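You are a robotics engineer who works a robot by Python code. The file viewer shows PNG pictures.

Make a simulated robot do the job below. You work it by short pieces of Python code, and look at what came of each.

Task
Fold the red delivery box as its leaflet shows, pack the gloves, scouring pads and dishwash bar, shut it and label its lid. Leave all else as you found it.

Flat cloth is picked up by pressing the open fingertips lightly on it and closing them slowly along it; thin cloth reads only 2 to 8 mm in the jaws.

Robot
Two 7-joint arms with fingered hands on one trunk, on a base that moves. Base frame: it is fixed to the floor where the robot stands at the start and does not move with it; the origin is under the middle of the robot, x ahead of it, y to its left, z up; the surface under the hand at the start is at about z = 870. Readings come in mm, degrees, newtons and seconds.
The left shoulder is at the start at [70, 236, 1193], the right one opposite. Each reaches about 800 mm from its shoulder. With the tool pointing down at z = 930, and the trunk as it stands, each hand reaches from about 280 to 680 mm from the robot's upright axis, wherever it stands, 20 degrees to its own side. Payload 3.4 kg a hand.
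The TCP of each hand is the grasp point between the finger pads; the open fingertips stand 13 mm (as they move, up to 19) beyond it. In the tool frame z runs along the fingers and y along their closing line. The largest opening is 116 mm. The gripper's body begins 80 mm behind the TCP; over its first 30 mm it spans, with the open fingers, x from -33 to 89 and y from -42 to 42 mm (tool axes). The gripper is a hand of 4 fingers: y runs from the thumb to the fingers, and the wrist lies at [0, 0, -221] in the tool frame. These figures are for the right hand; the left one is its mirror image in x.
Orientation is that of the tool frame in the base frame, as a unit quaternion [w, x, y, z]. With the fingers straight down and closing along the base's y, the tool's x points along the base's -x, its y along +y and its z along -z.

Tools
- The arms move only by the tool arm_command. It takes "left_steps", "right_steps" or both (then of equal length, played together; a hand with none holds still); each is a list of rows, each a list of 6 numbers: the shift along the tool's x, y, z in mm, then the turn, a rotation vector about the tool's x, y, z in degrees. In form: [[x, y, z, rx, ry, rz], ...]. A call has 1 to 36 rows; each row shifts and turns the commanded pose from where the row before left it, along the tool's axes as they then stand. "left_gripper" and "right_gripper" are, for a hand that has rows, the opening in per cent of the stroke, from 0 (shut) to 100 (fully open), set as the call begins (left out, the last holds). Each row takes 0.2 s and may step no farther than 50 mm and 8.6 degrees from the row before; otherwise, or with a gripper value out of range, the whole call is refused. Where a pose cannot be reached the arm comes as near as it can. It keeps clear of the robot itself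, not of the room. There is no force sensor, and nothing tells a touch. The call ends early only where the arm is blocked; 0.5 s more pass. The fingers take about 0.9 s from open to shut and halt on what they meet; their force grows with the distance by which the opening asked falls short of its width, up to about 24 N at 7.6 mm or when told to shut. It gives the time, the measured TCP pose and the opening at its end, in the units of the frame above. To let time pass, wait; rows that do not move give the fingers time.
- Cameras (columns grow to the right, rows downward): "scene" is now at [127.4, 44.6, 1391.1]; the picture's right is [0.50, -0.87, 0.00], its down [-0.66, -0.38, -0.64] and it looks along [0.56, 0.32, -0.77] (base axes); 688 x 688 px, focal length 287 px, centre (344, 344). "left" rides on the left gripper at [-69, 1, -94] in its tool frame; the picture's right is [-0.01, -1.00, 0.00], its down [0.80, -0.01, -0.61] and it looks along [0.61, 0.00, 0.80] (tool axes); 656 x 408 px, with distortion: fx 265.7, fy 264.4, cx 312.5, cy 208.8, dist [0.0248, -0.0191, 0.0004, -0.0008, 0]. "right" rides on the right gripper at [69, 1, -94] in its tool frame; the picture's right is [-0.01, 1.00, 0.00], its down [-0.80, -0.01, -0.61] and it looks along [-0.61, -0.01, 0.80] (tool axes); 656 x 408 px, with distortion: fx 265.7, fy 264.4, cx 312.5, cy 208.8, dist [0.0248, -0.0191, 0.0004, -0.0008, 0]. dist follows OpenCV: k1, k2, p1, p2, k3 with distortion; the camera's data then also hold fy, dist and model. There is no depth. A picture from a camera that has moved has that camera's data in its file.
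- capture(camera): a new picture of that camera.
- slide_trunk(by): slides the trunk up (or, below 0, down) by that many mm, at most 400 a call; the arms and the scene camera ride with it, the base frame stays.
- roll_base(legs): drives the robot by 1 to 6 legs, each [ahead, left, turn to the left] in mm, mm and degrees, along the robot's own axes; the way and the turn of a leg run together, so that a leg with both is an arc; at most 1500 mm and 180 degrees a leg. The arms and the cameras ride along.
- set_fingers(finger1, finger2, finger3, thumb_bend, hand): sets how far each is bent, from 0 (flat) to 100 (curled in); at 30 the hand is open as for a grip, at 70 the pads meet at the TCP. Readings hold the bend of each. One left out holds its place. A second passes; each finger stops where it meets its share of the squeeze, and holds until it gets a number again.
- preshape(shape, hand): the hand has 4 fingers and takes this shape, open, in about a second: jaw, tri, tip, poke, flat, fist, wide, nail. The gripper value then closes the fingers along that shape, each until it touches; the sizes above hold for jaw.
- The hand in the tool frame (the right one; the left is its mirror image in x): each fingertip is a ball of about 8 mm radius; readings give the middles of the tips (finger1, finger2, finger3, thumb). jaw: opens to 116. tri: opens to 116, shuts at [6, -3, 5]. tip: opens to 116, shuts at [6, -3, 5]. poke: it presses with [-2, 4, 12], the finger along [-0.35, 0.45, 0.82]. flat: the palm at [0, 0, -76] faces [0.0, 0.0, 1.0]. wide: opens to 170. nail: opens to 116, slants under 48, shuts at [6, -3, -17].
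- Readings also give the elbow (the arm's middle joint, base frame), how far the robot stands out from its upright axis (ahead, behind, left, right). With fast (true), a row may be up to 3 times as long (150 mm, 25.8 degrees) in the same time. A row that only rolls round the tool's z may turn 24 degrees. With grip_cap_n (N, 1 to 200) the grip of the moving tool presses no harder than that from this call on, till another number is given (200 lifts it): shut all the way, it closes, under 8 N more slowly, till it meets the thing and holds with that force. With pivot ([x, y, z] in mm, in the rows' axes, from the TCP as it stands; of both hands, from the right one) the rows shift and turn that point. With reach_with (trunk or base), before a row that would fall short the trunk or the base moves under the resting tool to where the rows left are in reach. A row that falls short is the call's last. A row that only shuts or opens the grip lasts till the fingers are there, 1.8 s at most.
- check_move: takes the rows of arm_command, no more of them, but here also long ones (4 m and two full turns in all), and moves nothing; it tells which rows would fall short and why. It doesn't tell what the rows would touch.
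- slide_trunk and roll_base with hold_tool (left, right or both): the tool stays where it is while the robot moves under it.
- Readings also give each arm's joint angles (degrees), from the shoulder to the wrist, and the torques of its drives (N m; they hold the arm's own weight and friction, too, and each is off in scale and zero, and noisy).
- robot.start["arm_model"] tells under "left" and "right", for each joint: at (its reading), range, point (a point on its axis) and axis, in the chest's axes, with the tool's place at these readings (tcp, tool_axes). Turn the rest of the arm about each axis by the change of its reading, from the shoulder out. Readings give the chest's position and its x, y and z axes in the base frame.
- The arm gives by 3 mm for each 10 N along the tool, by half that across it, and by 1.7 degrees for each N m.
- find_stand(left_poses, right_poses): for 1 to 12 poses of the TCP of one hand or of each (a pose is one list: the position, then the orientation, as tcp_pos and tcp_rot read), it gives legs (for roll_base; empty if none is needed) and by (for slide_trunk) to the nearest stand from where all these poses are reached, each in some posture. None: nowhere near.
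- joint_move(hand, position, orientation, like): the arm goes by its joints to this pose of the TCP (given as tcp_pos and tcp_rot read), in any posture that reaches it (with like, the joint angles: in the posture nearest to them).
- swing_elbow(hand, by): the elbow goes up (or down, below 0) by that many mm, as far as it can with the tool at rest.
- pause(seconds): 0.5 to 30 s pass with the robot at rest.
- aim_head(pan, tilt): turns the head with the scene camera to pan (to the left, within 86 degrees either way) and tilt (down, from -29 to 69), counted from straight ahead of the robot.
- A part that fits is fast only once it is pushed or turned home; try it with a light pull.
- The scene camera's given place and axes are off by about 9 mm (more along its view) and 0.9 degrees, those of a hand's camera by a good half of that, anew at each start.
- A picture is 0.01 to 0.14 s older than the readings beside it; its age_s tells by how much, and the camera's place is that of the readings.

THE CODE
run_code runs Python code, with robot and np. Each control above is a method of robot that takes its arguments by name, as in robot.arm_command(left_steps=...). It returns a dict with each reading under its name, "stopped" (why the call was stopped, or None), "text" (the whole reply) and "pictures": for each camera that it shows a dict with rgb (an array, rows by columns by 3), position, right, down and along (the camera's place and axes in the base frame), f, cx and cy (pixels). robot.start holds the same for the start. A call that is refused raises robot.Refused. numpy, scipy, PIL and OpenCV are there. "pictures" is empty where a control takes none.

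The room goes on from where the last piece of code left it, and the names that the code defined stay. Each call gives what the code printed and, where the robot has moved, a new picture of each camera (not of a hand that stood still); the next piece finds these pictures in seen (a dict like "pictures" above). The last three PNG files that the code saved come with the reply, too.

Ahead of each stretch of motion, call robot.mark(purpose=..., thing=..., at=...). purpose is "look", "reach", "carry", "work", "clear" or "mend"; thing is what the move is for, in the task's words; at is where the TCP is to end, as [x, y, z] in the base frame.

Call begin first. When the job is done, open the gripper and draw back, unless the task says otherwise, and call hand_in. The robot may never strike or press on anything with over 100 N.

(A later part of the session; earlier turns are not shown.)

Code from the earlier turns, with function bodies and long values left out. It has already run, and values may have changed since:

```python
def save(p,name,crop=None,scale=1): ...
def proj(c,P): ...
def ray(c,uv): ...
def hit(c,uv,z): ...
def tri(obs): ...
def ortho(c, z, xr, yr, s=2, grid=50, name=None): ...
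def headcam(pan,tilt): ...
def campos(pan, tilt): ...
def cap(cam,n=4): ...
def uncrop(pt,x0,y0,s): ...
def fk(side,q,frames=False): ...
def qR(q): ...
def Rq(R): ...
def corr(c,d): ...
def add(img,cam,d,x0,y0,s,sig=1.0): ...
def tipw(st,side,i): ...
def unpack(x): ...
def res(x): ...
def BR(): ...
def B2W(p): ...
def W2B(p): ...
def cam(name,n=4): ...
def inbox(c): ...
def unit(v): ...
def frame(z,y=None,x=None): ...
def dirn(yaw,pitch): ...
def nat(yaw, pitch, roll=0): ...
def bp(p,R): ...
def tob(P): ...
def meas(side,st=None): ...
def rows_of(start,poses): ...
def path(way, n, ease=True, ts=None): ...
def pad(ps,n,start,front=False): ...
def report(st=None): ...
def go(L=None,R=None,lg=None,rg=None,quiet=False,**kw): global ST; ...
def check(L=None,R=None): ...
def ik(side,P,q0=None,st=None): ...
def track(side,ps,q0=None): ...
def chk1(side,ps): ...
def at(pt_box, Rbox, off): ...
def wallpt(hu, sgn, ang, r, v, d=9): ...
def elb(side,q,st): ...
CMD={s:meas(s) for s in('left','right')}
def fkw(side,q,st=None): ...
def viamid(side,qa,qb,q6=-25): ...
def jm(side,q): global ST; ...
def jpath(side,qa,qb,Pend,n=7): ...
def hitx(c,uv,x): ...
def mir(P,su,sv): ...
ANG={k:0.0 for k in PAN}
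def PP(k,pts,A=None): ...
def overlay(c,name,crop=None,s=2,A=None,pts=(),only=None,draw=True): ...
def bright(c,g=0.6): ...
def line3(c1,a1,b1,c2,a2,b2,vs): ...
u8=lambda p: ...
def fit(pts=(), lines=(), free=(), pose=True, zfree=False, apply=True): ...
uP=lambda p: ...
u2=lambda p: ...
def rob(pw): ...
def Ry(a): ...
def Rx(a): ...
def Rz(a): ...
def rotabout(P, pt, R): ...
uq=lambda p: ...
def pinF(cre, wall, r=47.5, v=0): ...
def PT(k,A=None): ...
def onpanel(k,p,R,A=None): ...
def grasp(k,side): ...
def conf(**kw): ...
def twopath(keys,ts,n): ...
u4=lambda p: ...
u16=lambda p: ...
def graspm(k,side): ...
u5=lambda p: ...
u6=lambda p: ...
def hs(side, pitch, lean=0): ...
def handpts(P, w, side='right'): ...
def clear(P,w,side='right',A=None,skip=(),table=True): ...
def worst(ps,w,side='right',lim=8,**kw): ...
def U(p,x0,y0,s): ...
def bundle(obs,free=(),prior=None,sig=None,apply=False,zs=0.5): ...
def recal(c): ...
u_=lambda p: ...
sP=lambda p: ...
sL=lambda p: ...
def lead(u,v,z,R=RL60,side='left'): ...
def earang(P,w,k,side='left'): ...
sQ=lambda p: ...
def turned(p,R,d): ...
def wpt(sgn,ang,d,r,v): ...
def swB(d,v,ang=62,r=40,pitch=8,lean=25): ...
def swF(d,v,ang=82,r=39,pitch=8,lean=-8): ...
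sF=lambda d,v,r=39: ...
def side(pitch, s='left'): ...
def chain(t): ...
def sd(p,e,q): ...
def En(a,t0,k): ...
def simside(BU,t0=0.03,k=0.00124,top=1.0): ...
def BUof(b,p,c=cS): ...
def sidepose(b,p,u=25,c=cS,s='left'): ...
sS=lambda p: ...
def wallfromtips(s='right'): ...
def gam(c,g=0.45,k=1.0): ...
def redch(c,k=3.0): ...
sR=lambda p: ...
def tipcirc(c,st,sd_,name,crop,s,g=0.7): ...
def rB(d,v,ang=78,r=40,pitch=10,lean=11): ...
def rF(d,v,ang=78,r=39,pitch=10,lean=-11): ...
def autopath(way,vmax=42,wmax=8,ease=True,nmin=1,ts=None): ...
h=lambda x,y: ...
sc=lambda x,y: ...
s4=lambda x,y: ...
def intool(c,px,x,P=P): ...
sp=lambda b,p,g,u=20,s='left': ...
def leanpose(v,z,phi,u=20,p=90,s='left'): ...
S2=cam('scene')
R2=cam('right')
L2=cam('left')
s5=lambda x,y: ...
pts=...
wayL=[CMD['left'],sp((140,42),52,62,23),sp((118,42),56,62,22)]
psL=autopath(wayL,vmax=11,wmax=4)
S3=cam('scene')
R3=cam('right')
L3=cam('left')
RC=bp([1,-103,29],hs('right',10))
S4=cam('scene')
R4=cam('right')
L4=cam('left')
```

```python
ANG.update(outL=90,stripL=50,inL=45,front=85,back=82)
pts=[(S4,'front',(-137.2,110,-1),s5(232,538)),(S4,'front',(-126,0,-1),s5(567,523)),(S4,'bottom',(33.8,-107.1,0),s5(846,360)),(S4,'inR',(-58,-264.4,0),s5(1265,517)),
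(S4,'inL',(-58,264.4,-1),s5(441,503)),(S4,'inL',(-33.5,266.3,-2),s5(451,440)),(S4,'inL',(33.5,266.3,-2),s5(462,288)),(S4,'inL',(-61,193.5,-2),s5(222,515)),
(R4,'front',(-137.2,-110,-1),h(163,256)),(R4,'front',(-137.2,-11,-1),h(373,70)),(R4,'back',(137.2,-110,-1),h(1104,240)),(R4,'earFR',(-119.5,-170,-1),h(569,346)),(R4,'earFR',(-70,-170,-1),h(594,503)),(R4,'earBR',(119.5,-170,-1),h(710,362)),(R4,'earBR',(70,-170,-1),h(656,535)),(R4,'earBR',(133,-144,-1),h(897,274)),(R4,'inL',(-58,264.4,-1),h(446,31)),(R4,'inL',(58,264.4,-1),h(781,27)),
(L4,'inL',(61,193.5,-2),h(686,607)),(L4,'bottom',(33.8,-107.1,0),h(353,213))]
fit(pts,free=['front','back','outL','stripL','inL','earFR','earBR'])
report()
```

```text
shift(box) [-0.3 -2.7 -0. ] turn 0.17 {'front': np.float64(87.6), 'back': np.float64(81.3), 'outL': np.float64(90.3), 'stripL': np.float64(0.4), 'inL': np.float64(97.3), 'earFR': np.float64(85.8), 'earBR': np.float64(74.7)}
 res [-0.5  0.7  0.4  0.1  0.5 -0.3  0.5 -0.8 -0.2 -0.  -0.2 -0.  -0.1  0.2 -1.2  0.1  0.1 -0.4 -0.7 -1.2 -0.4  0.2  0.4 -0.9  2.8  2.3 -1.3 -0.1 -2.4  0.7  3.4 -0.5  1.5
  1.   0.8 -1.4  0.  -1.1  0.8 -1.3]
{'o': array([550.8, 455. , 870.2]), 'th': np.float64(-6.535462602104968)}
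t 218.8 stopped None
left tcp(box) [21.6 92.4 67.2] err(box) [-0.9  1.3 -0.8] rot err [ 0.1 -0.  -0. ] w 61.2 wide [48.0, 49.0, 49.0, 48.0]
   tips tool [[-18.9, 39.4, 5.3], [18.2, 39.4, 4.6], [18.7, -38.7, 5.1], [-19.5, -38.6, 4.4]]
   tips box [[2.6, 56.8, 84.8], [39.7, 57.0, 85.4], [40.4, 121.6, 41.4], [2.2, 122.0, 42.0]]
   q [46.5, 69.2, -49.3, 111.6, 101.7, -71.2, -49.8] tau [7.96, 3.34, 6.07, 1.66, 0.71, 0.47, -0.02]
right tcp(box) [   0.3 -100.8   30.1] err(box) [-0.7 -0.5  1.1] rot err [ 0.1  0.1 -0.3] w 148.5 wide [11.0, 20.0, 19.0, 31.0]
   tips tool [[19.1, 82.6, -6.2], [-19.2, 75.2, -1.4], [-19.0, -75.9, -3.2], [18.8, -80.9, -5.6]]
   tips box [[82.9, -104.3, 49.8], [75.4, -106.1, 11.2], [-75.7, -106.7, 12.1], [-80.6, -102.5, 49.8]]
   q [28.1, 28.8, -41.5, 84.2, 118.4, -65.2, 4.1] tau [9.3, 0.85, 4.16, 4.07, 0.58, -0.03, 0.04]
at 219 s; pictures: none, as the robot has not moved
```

```python
go(R=[CMD['right']],rg=80,quiet=True,grip_cap_n=26)
S5=cam('scene');R5=cam('right');L5=cam('left')
report()
save(S5,'a.png',(170,290,440,420),5)
save(R5,'b.png',None,2)
save(L5,'c.png',None,2)
```

```text
t 219.7 stopped None
left tcp(box) [21.7 92.3 67.4] err(box) [-0.9  1.2 -0.6] rot err [ 0.1 -0.  -0. ] w 62.1 wide [48.0, 49.0, 49.0, 49.0]
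   tips tool [[-18.9, 39.4, 5.3], [18.2, 39.4, 4.6], [18.7, -38.7, 5.1], [-19.1, -38.8, 6.1]]
   tips box [[2.6, 56.7, 85.0], [39.7, 56.9, 85.6], [40.4, 121.5, 41.6], [2.6, 121.1, 40.7]]
   q [46.5, 69.2, -49.3, 111.6, 101.7, -71.3, -49.8] tau [7.22, 4.14, 5.89, 1.39, 0.65, 0.55, -0.03]
right tcp(box) [   0.3 -100.8   29.9] err(box) [-0.7 -0.5  0.9] rot err [-0.   0.2  0. ] w 148.4 wide [11.0, 21.0, 19.0, 31.0]
   tips tool [[19.1, 82.6, -6.2], [-18.9, 73.4, -1.0], [-18.6, -75.5, -1.0], [18.9, -81.3, -4.7]]
   tips box [[83.0, -103.8, 49.5], [73.6, -105.3, 11.2], [-75.3, -104.8, 12.0], [-80.9, -101.9, 49.6]]
   q [28.1, 28.8, -41.6, 84.1, 118.4, -65.3, 4.1] tau [9.59, 1.48, 3.92, 4.25, 0.56, -0.06, 0.06]
at 220 s; pictures: scene, a.png, b.png, c.png
```

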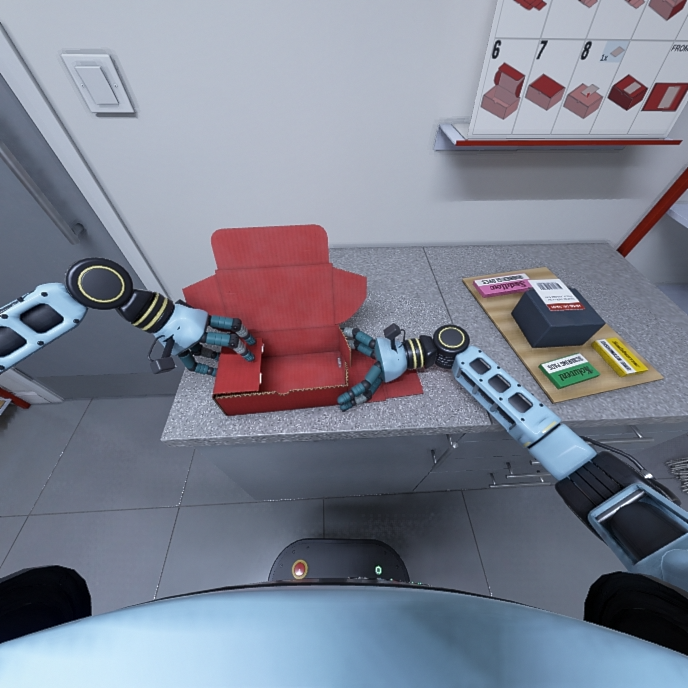

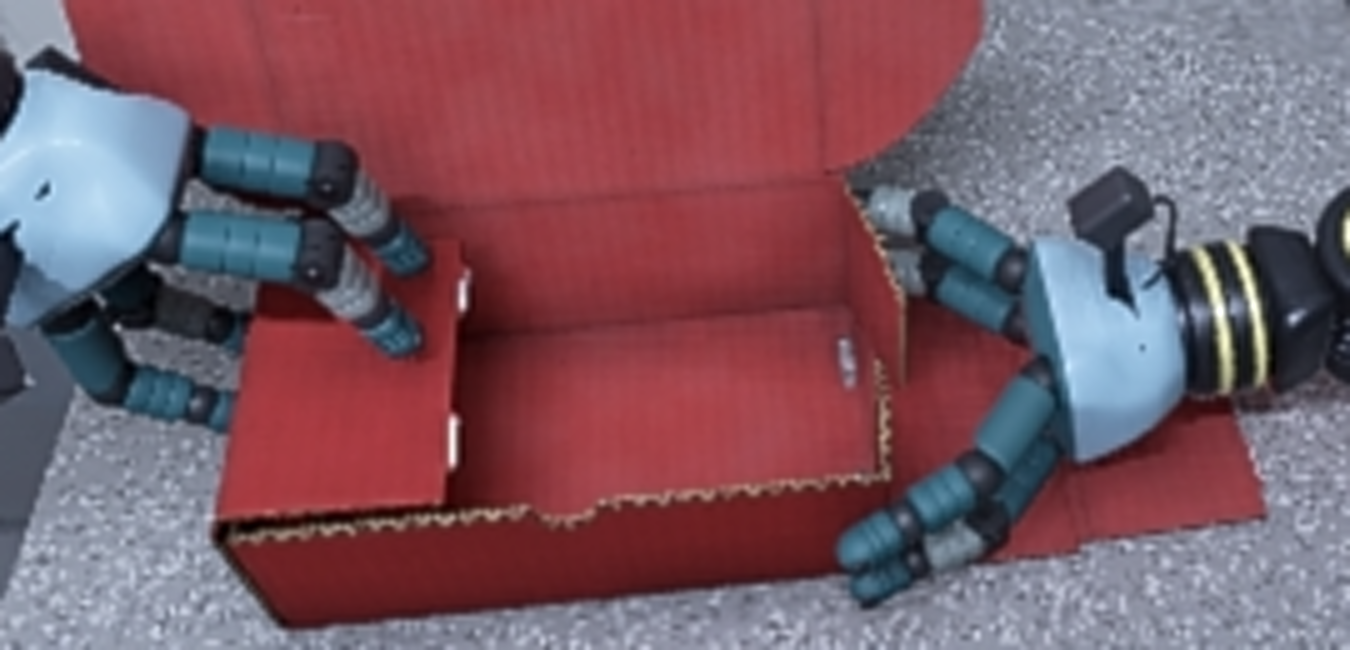

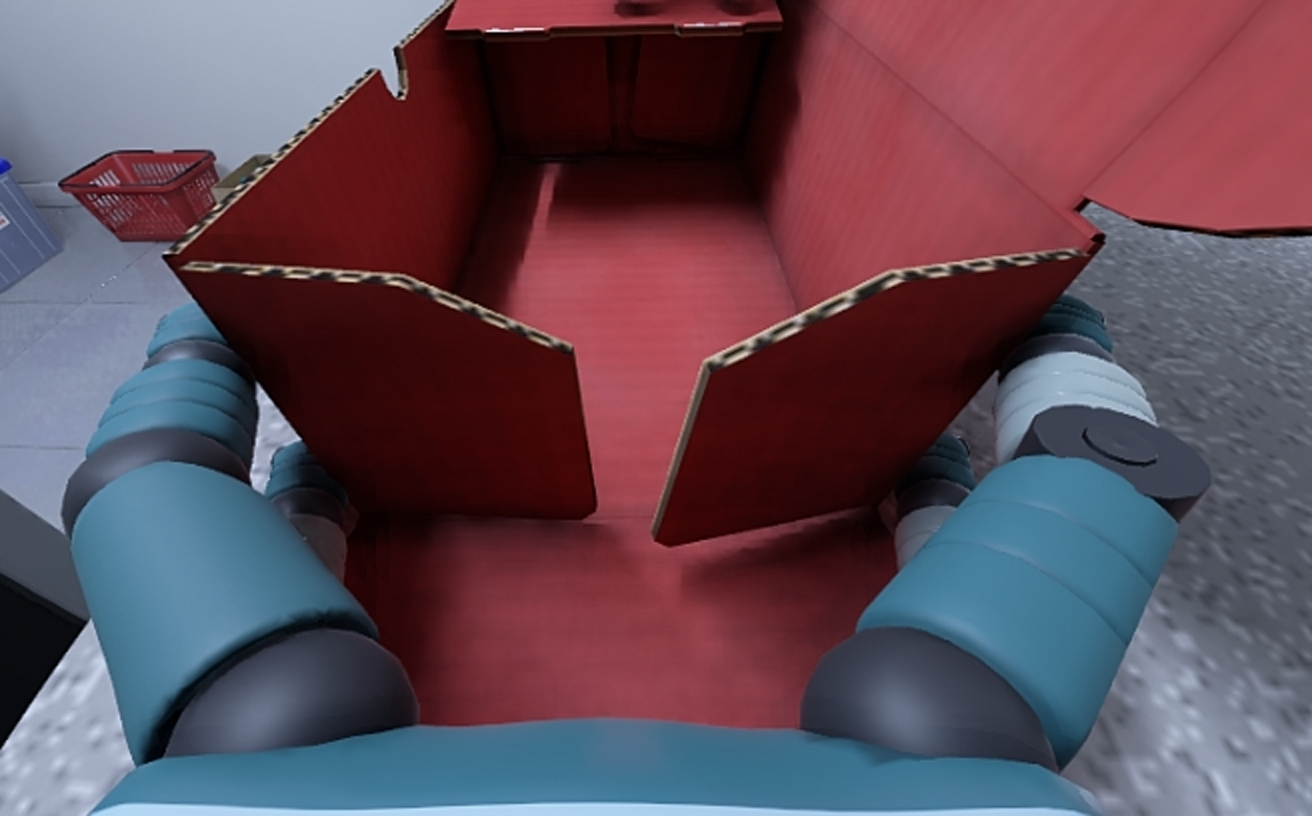

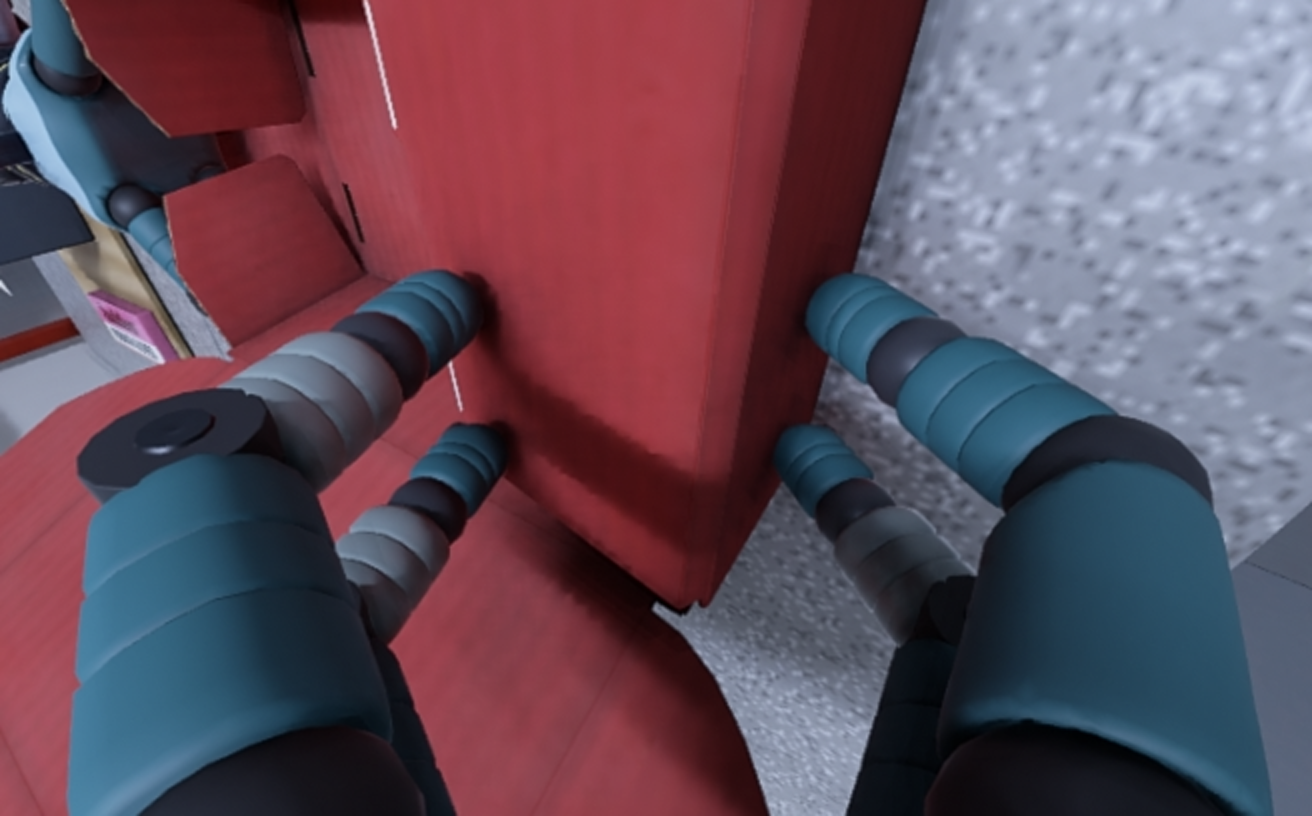

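```python
ANG.update(stripL=40,inL=55)
def lp(b,p,g,phi=0,u=22,s='left'):
    sg=1 if s=='left' else -1
    return at([u,sg*b[0],b[1]],Ry(-phi)@side(p,s),[0,-(g/2+8),5])
robot.mark(purpose='work',thing='left inner wall',at=B2W([20,110,42]).tolist())
ps=autopath([CMD['left'],lp((123.5,41),66,62),lp((123.5,38),80,62,6)],vmax=12,wmax=5)
go(L=ps,quiet=True)
ps=autopath([CMD['left'],lp((124,38),88,40,20,23)],vmax=9,wmax=6,ease=False)
go(L=ps,lg=23.5,quiet=True)
S6=cam('scene');R6=cam('right');L6=cam('left')
report()
save(S6,'a.png',(170,290,440,420),5)
save(gam(R6,0.7,1.2),'b.png',None,2)
save(L6,'c.png',None,2)
```

```text
t 223.5 stopped None
left tcp(box) [21.1 98.6 42.6] err(box) [ 0.2  2.4 -1. ] rot err [-0.  -0.1  0.2] w 31.5 wide [65.0, 67.0, 61.0, 58.0]
   tips tool [[-19.1, 16.9, 2.6], [18.9, 13.9, 0.8], [19.2, -22.2, 3.1], [-19.3, -22.1, 3.3]]
   tips box [[4.0, 81.5, 34.2], [39.1, 84.7, 48.8], [40.4, 120.7, 45.5], [4.3, 120.4, 32.1]]
   q [54.4, 61.4, -62.4, 129.0, 56.4, -87.5, -21.1] tau [7.66, -0.07, 5.58, 3.36, 0.39, 1.43, -0.02]
right tcp(box) [   2.  -100.9   29.9] err(box) [ 1.  -0.6  0.9] rot err [-0.1  0.1 -0.2] w 140.3 wide [21.0, 24.0, 22.0, 32.0]
   tips tool [[19.3, 74.2, -1.7], [-19.0, 72.4, -0.3], [-19.1, -73.1, -0.7], [18.7, -74.7, -1.9]]
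   tips box [[76.3, -99.6, 49.0], [74.3, -104.9, 11.1], [-71.2, -104.5, 11.4], [-72.6, -99.1, 48.8]]
   q [28.1, 28.9, -41.5, 84.2, 118.4, -65.2, 4.1] tau [8.68, 0.6, 3.17, 4.49, 0.58, -0.13, 0.03]
at 224 s; pictures: scene, right, left, a.png, b.png, c.png
```

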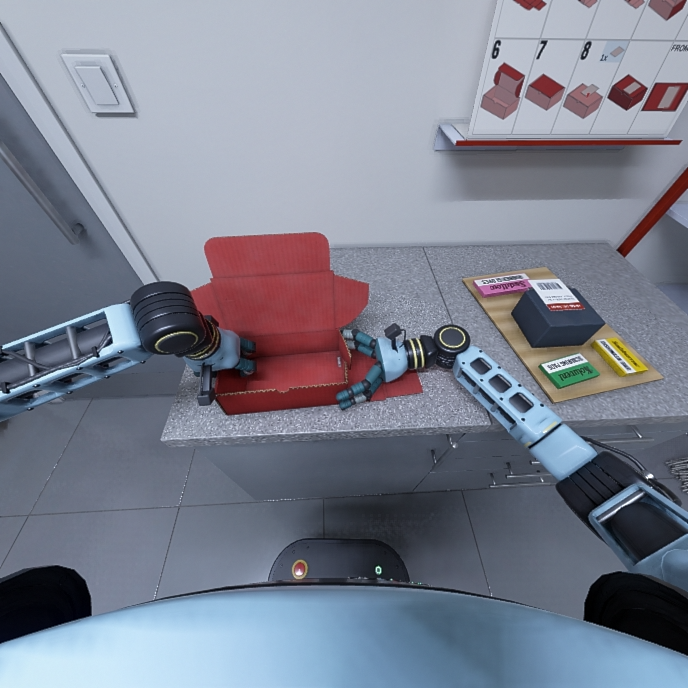

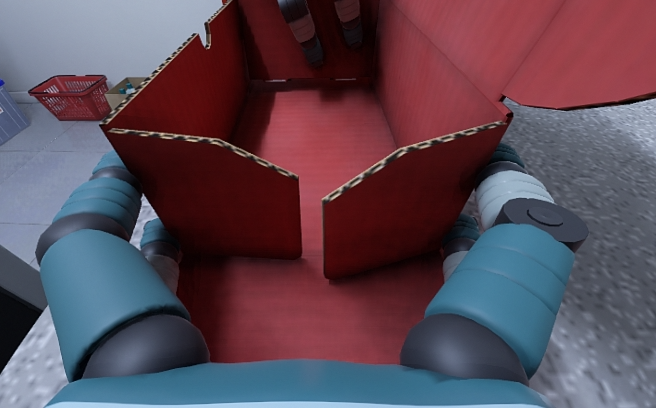

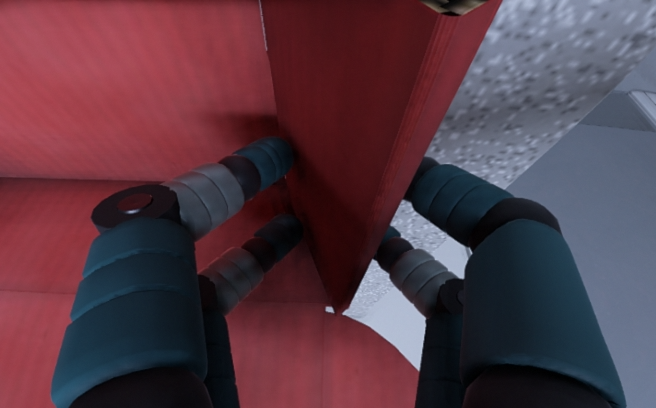

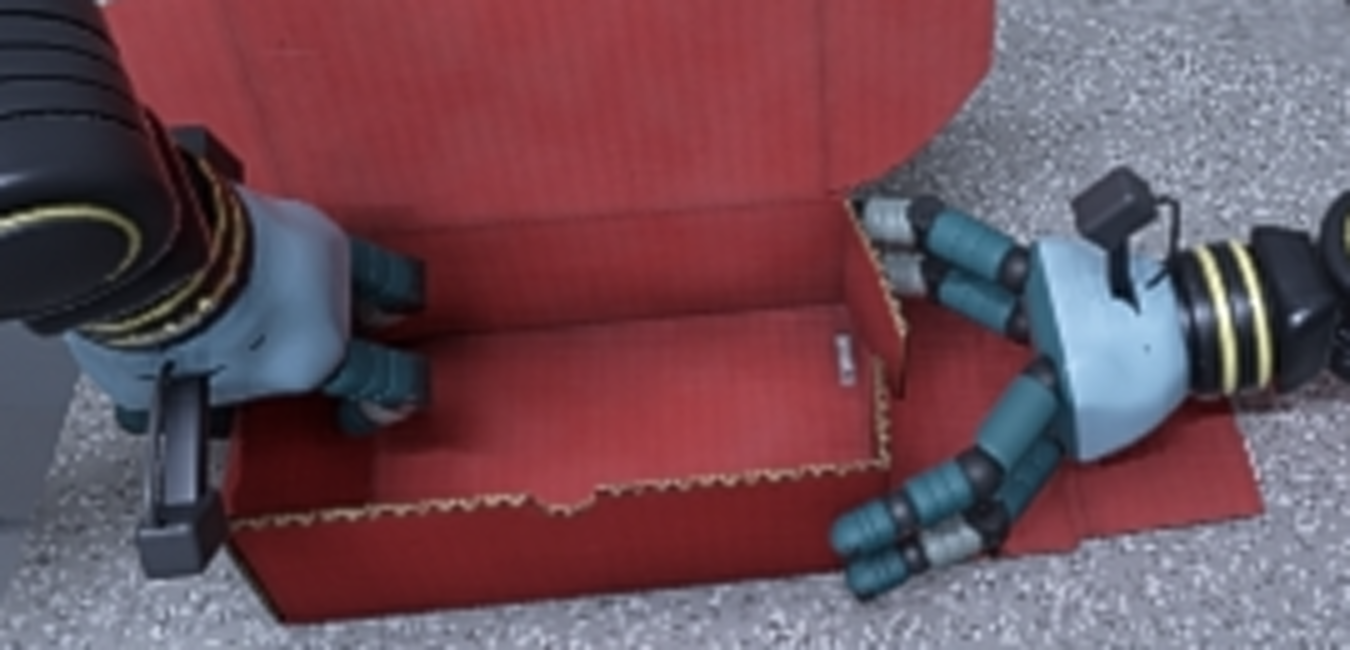

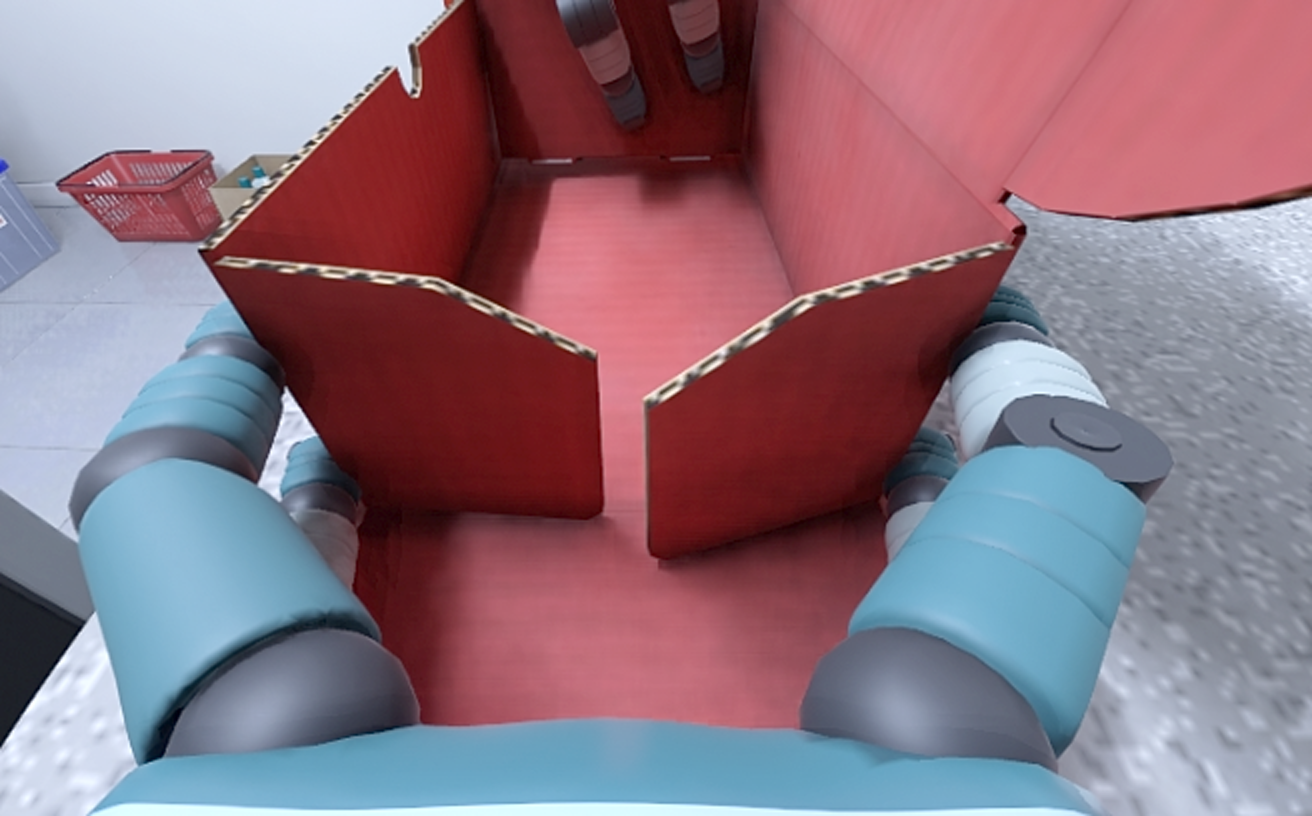

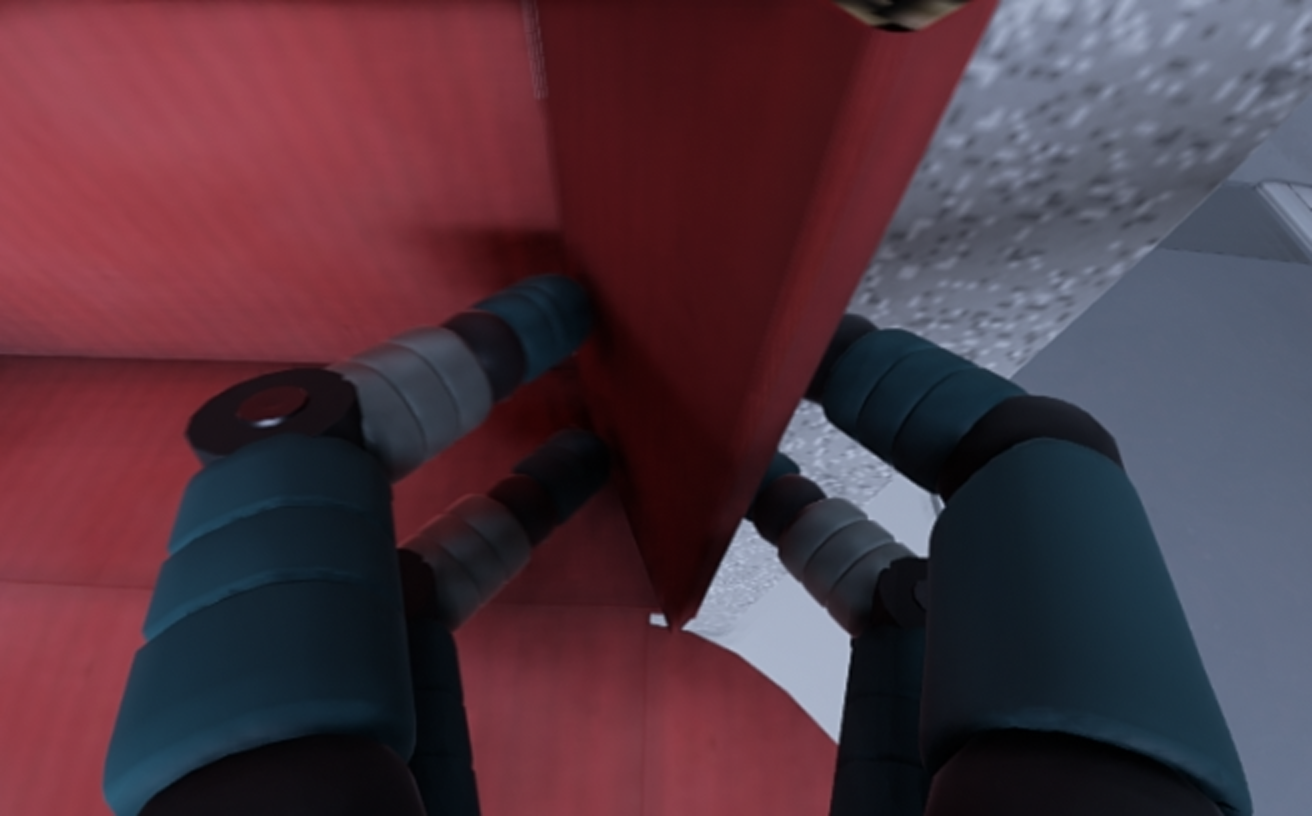

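```python
ps=autopath([CMD['left'],leanpose(109,43,38,21)],vmax=5,wmax=4.5,ease=False)
print(len(ps),chk1('left',ps))
go(L=ps,lg=7,grip_cap_n=12,quiet=True)
S7=cam('scene');R7=cam('right');L7=cam('left')
report()
save(S7,'a.png',(170,290,440,420),5)
save(gam(R7,0.6,1.3),'b.png',(230,10,400,100),8)
save(gam(L7,0.7,1.2),'c.png',None,2)
```

```text
5 every row is in reach
t 226.8 stopped None
left tcp(box) [ 20.8 109.4  42.7] err(box) [-0.2  0.4 -0.3] rot err [ 0.1  0.5 -0.2] w 18.2 wide [70.0, 70.0, 69.0, 64.0]
   tips tool [[-17.9, 10.2, 1.4], [19.4, 9.4, 2.6], [18.5, -11.1, 1.3], [-19.0, -12.5, 2.3]]
   tips box [[7.4, 99.3, 30.7], [37.7, 99.9, 52.4], [36.3, 120.4, 53.0], [7.2, 122.0, 29.3]]
   q [48.1, 67.5, -67.2, 140.1, 30.8, -82.6, -11.6] tau [7.18, 3.47, 5.45, 1.84, -0.95, 0.04, -0.01]
right tcp(box) [  0.9 -99.9  30.3] err(box) [-0.1  0.4  1.3] rot err [ 0.2 -0.1 -0.1] w 140.9 wide [22.0, 24.0, 23.0, 33.0]
   tips tool [[19.3, 74.2, -0.3], [-19.0, 72.4, -0.3], [-19.1, -73.1, -0.7], [18.7, -74.7, -1.9]]
   tips box [[75.1, -97.3, 49.5], [73.3, -103.9, 11.7], [-72.2, -103.5, 11.5], [-73.8, -98.2, 49.0]]
   q [28.1, 28.7, -41.6, 84.2, 118.3, -65.2, 4.0] tau [8.57, 1.87, 3.95, 3.55, 0.36, -0.32, 0.15]
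at 227 s; pictures: scene, left, a.png, b.png, c.png
```

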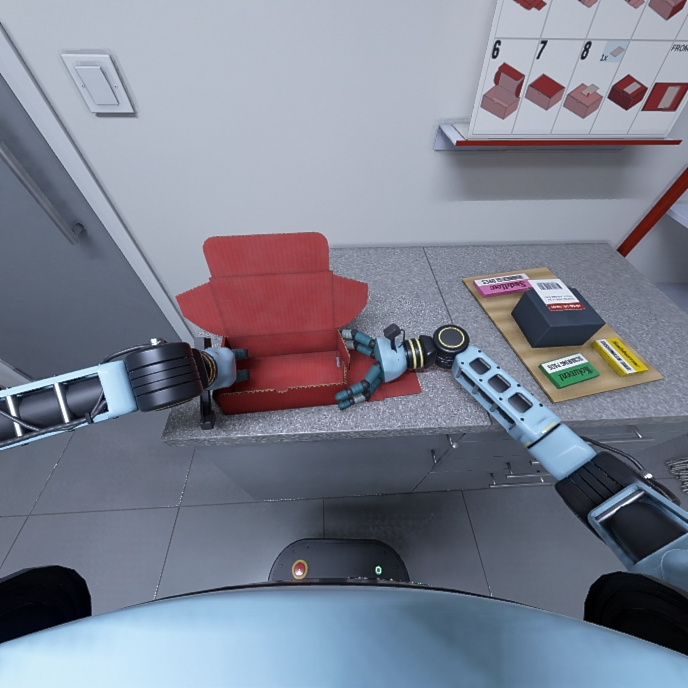

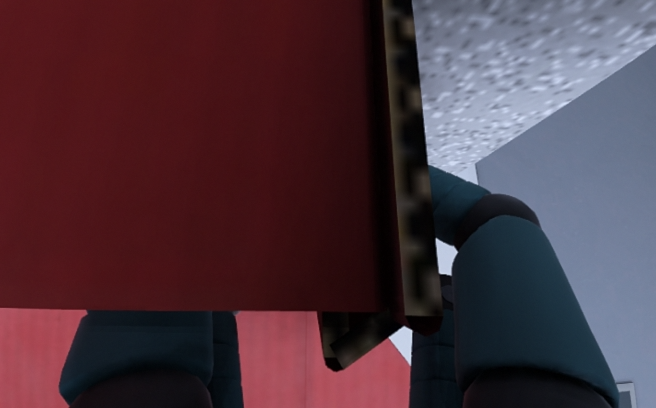

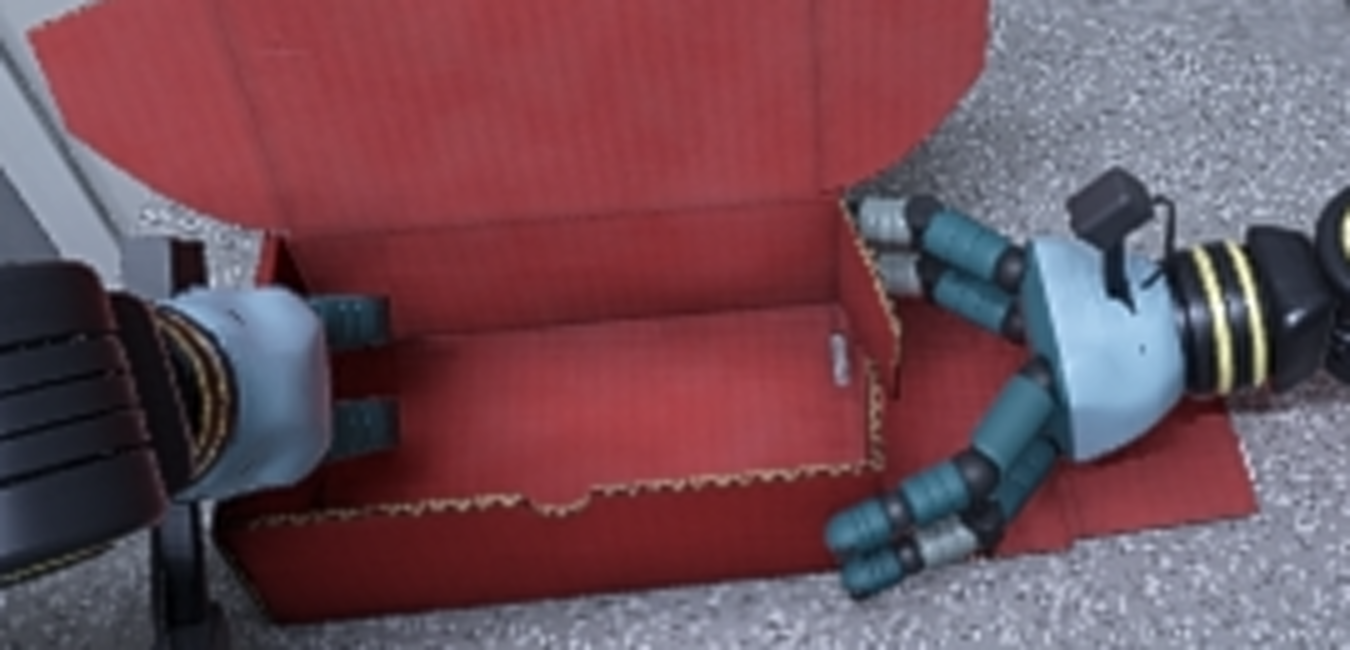

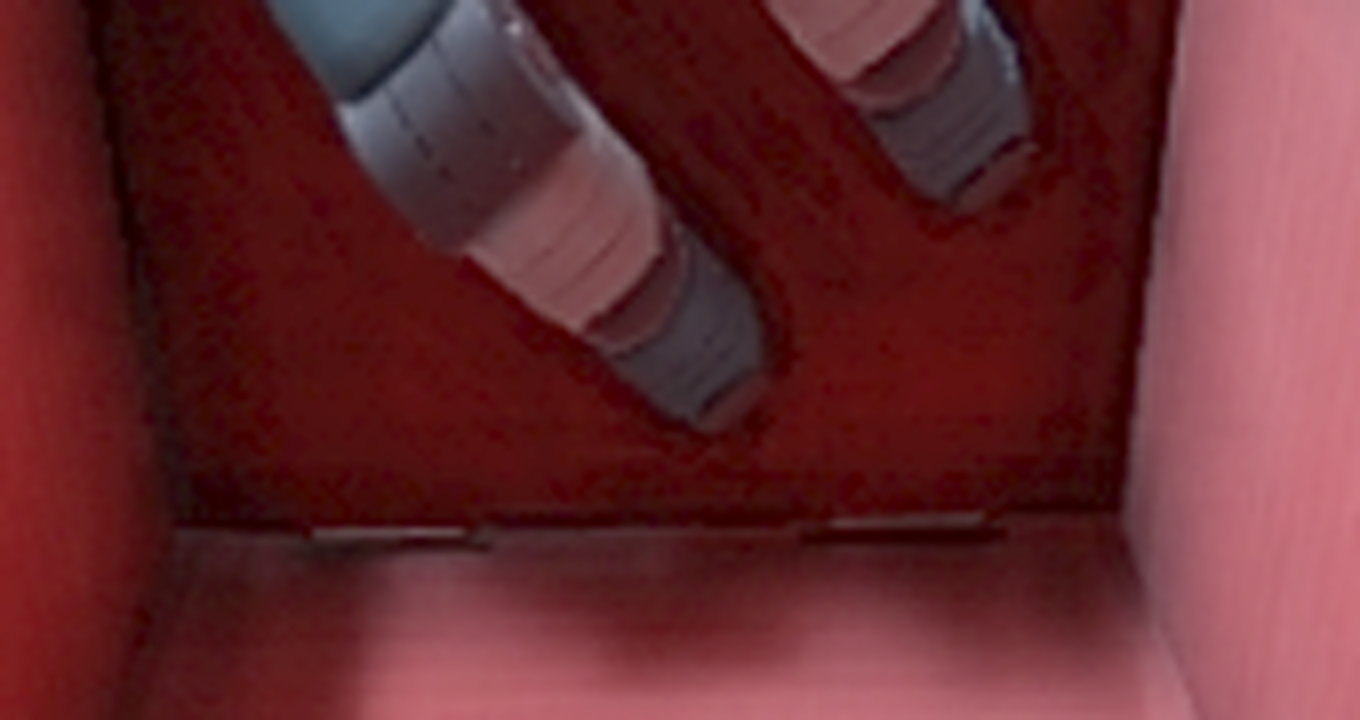

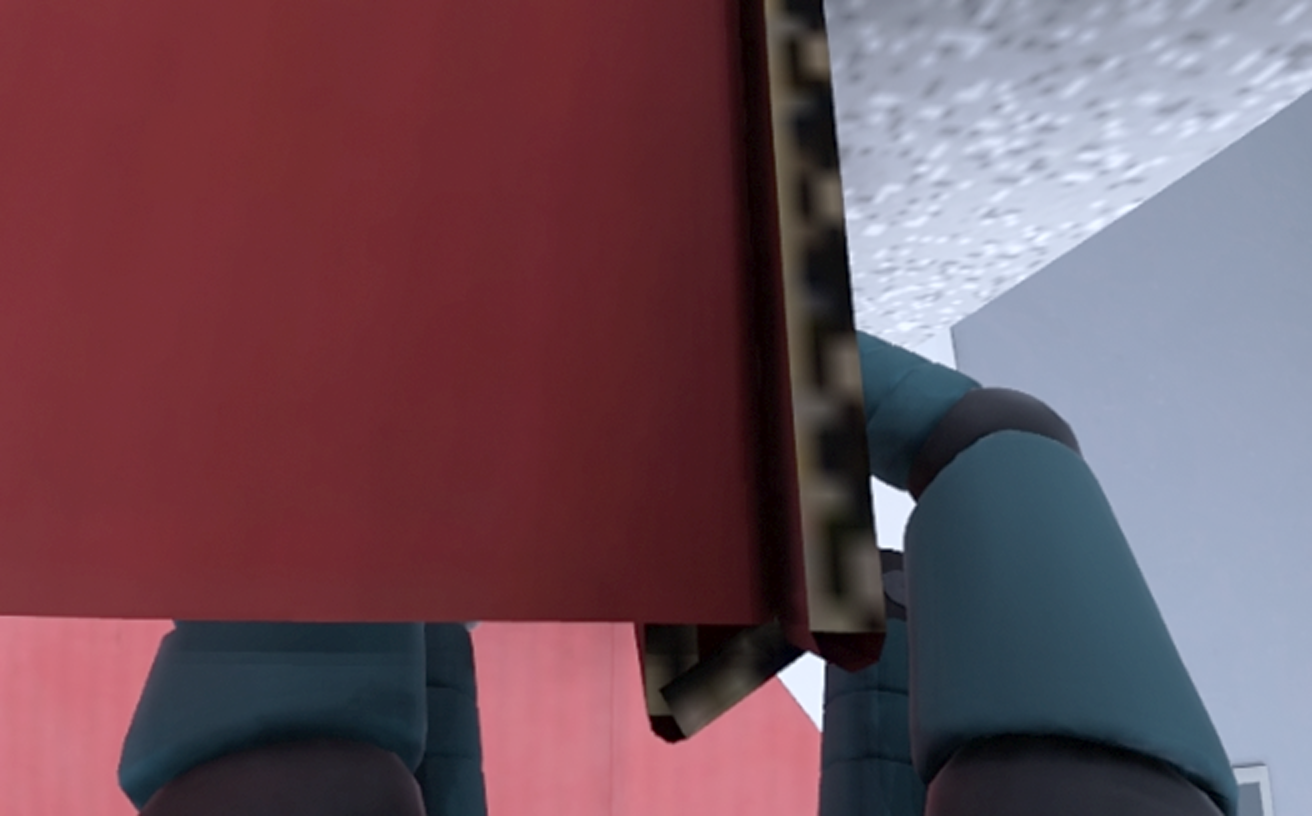

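```python
robot.mark(purpose='work',thing='top of the left inner wall',at=B2W([21,109,27]).tolist())
ps=autopath([CMD['left'],leanpose(109,27,38,21)],vmax=4.1,ease=False)
go(L=ps,quiet=True)
S8=cam('scene');R8=cam('right');L8=cam('left')
report()
save(S8,'a.png',(170,290,440,420),5)
save(gam(R8,0.6,1.3),'b.png',(230,10,400,100),8)
save(gam(L8,0.7,1.2),'c.png',None,2)
```

```text
t 228.3 stopped None
left tcp(box) [ 22.  109.4  34.2] err(box) [1.  0.4 7.2] rot err [ 0.2 -0.6 -0.1] w 18.4 wide [70.0, 71.0, 69.0, 64.0]
   tips tool [[-18.1, 9.2, 2.1], [18.8, 8.8, 1.3], [18.5, -11.1, 1.3], [-19.0, -12.5, 2.3]]
   tips box [[9.2, 100.3, 21.2], [37.5, 100.6, 44.9], [37.3, 120.5, 44.8], [8.6, 122.0, 20.6]]
   q [46.5, 67.3, -68.4, 139.4, 27.2, -81.1, -10.8] tau [-0.57, 2.77, -1.5, -0.03, 2.25, -0.24, 0.01]
right tcp(box) [   0.5 -100.9   30.1] err(box) [-0.5 -0.6  1.1] rot err [ 0.2  0.2 -0.2] w 139.3 wide [22.0, 24.0, 23.0, 32.0]
   tips tool [[19.3, 74.2, -0.3], [-19.0, 72.4, -0.3], [-18.7, -73.0, -0.6], [17.7, -74.8, -1.5]]
   tips box [[74.8, -98.3, 49.0], [72.8, -104.8, 11.2], [-72.6, -104.3, 12.0], [-74.2, -98.9, 48.0]]
   q [28.2, 28.6, -41.7, 83.9, 118.3, -65.2, 4.1] tau [9.3, 2.68, 3.96, 4.1, 0.41, -0.54, 0.03]
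at 228 s; pictures: scene, left, a.png, b.png, c.png
```

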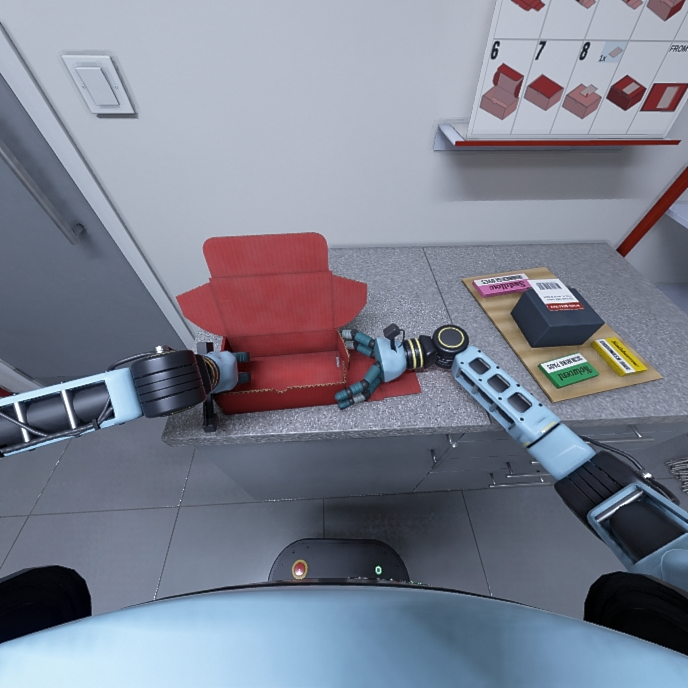

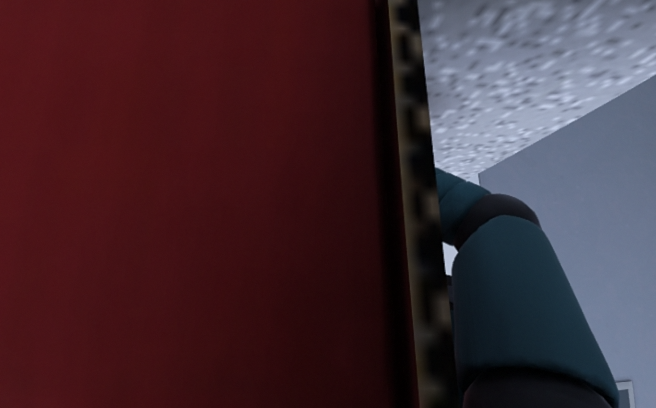

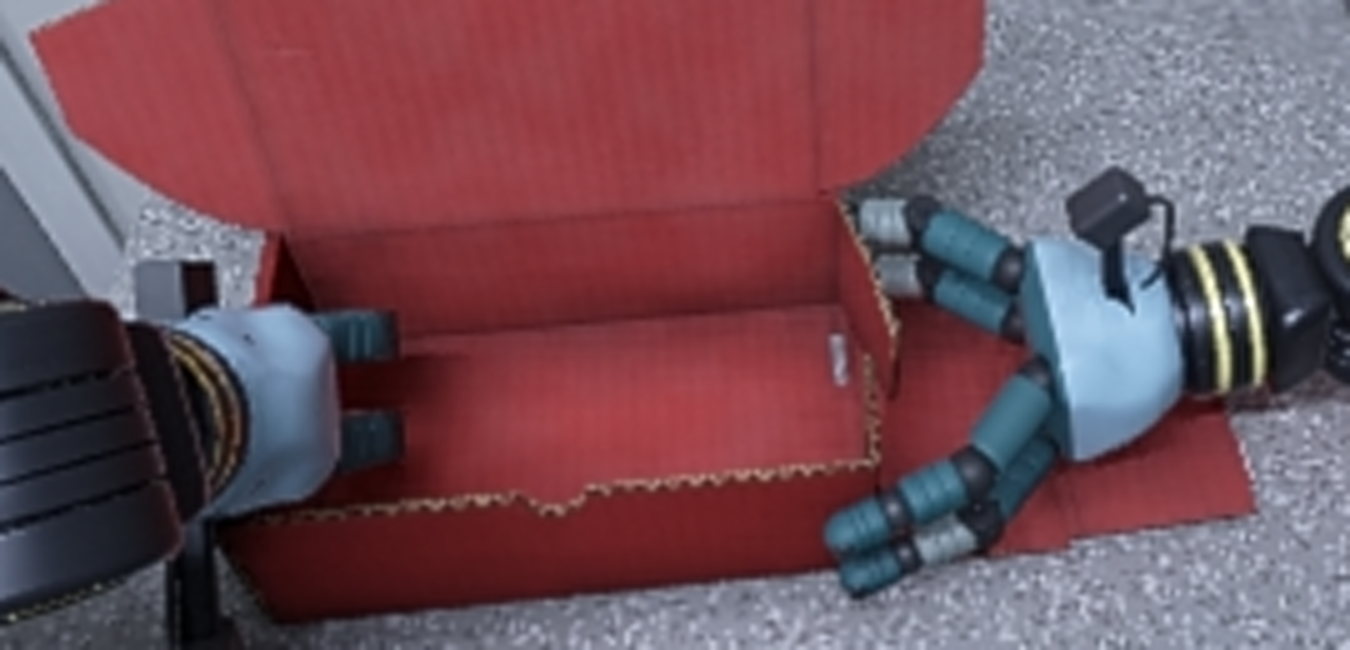

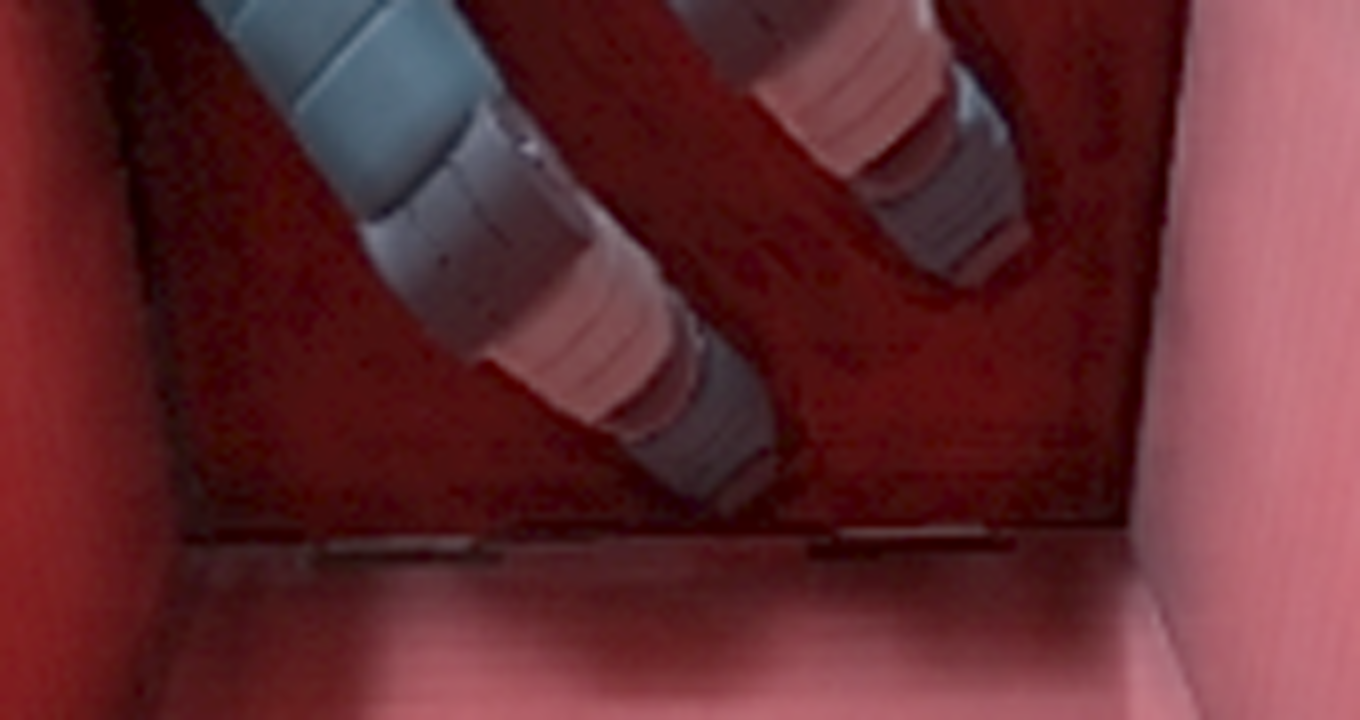

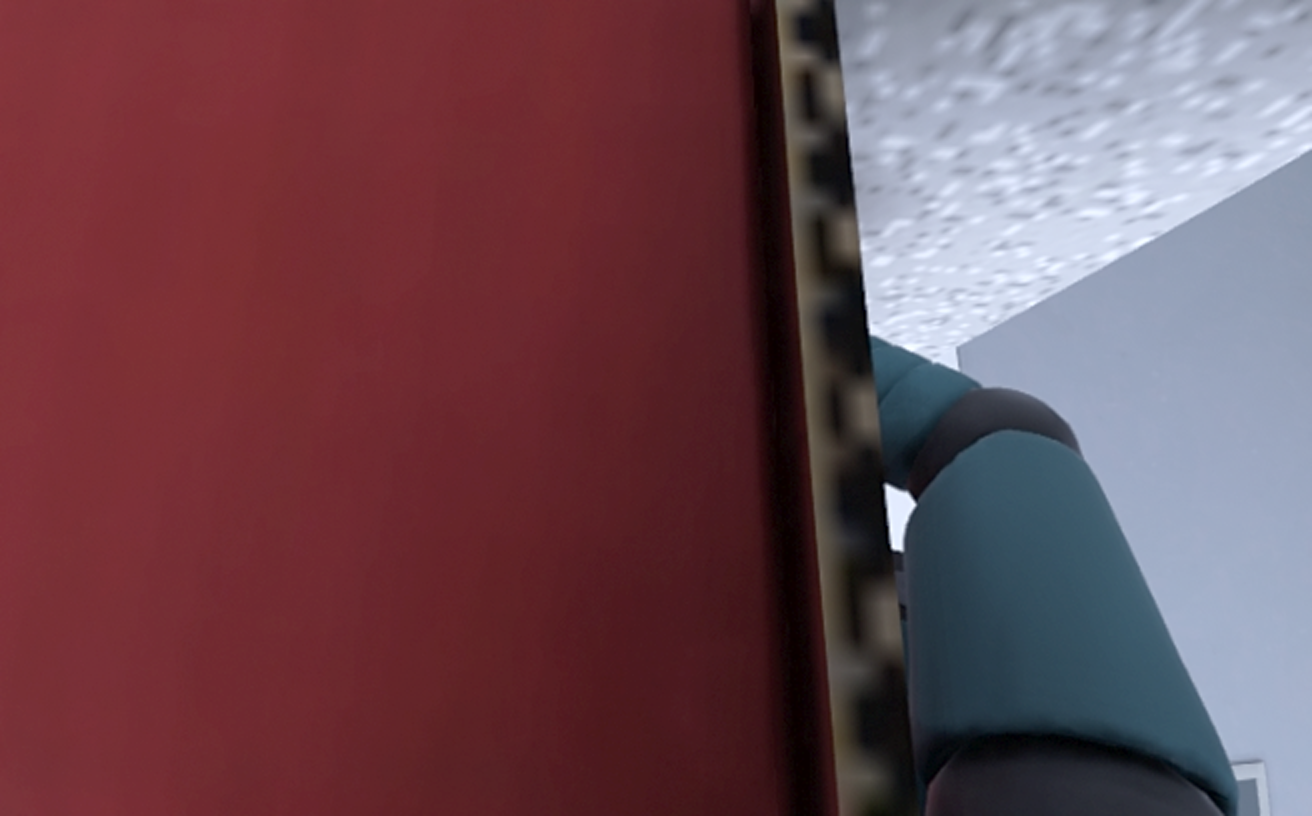

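```python
go(L=autopath([CMD['left'],leanpose(109,37,38,21)],vmax=5.1,ease=False),quiet=True)
ST=robot.set_fingers(finger1=64,finger2=64,hand='left')
S9=cam('scene');R9=cam('right');L9=cam('left')
report()
save(gam(R9,0.6,1.3),'b.png',(230,10,400,100),8)
save(gam(L9,0.7,1.2),'c.png',None,2)
```

```text
t 230.8 stopped None
left tcp(box) [ 21.9 109.2  35.7] err(box) [ 0.9  0.2 -1.3] rot err [0.2 0.  0. ] w 16.7 fingers [64.0, 66.0, 67.0, 63.0]
   tips tool [[-18.3, 17.5, 2.0], [19.0, 15.9, 0.5], [18.6, -13.8, 2.9], [-18.9, -14.0, 2.1]]
   tips box [[8.7, 91.7, 22.8], [37.2, 93.3, 47.0], [38.4, 123.0, 44.9], [8.3, 123.2, 22.5]]
   q [47.0, 67.2, -67.9, 139.6, 28.7, -81.8, -11.1] tau [6.73, 2.63, 5.03, 2.8, -0.37, 0.56, -0.02]
right tcp(box) [   1.6 -100.2   29.7] err(box) [0.6 0.2 0.7] rot err [ 0.1  0.1 -0.3] w 138.0 wide [22.0, 24.0, 23.0, 32.0]
   tips tool [[19.5, 73.8, -0.5], [-18.9, 72.0, -0.1], [-18.7, -73.0, -0.6], [19.0, -75.1, -0.7]]
   tips box [[75.5, -97.9, 48.8], [73.6, -104.1, 10.9], [-71.4, -103.4, 11.6], [-73.4, -97.0, 48.7]]
   q [28.1, 28.9, -41.5, 84.2, 118.4, -65.1, 4.2] tau [9.46, 0.88, 3.88, 4.44, 0.6, -0.17, 0.05]
at 231 s; pictures: scene, b.png, c.png
```

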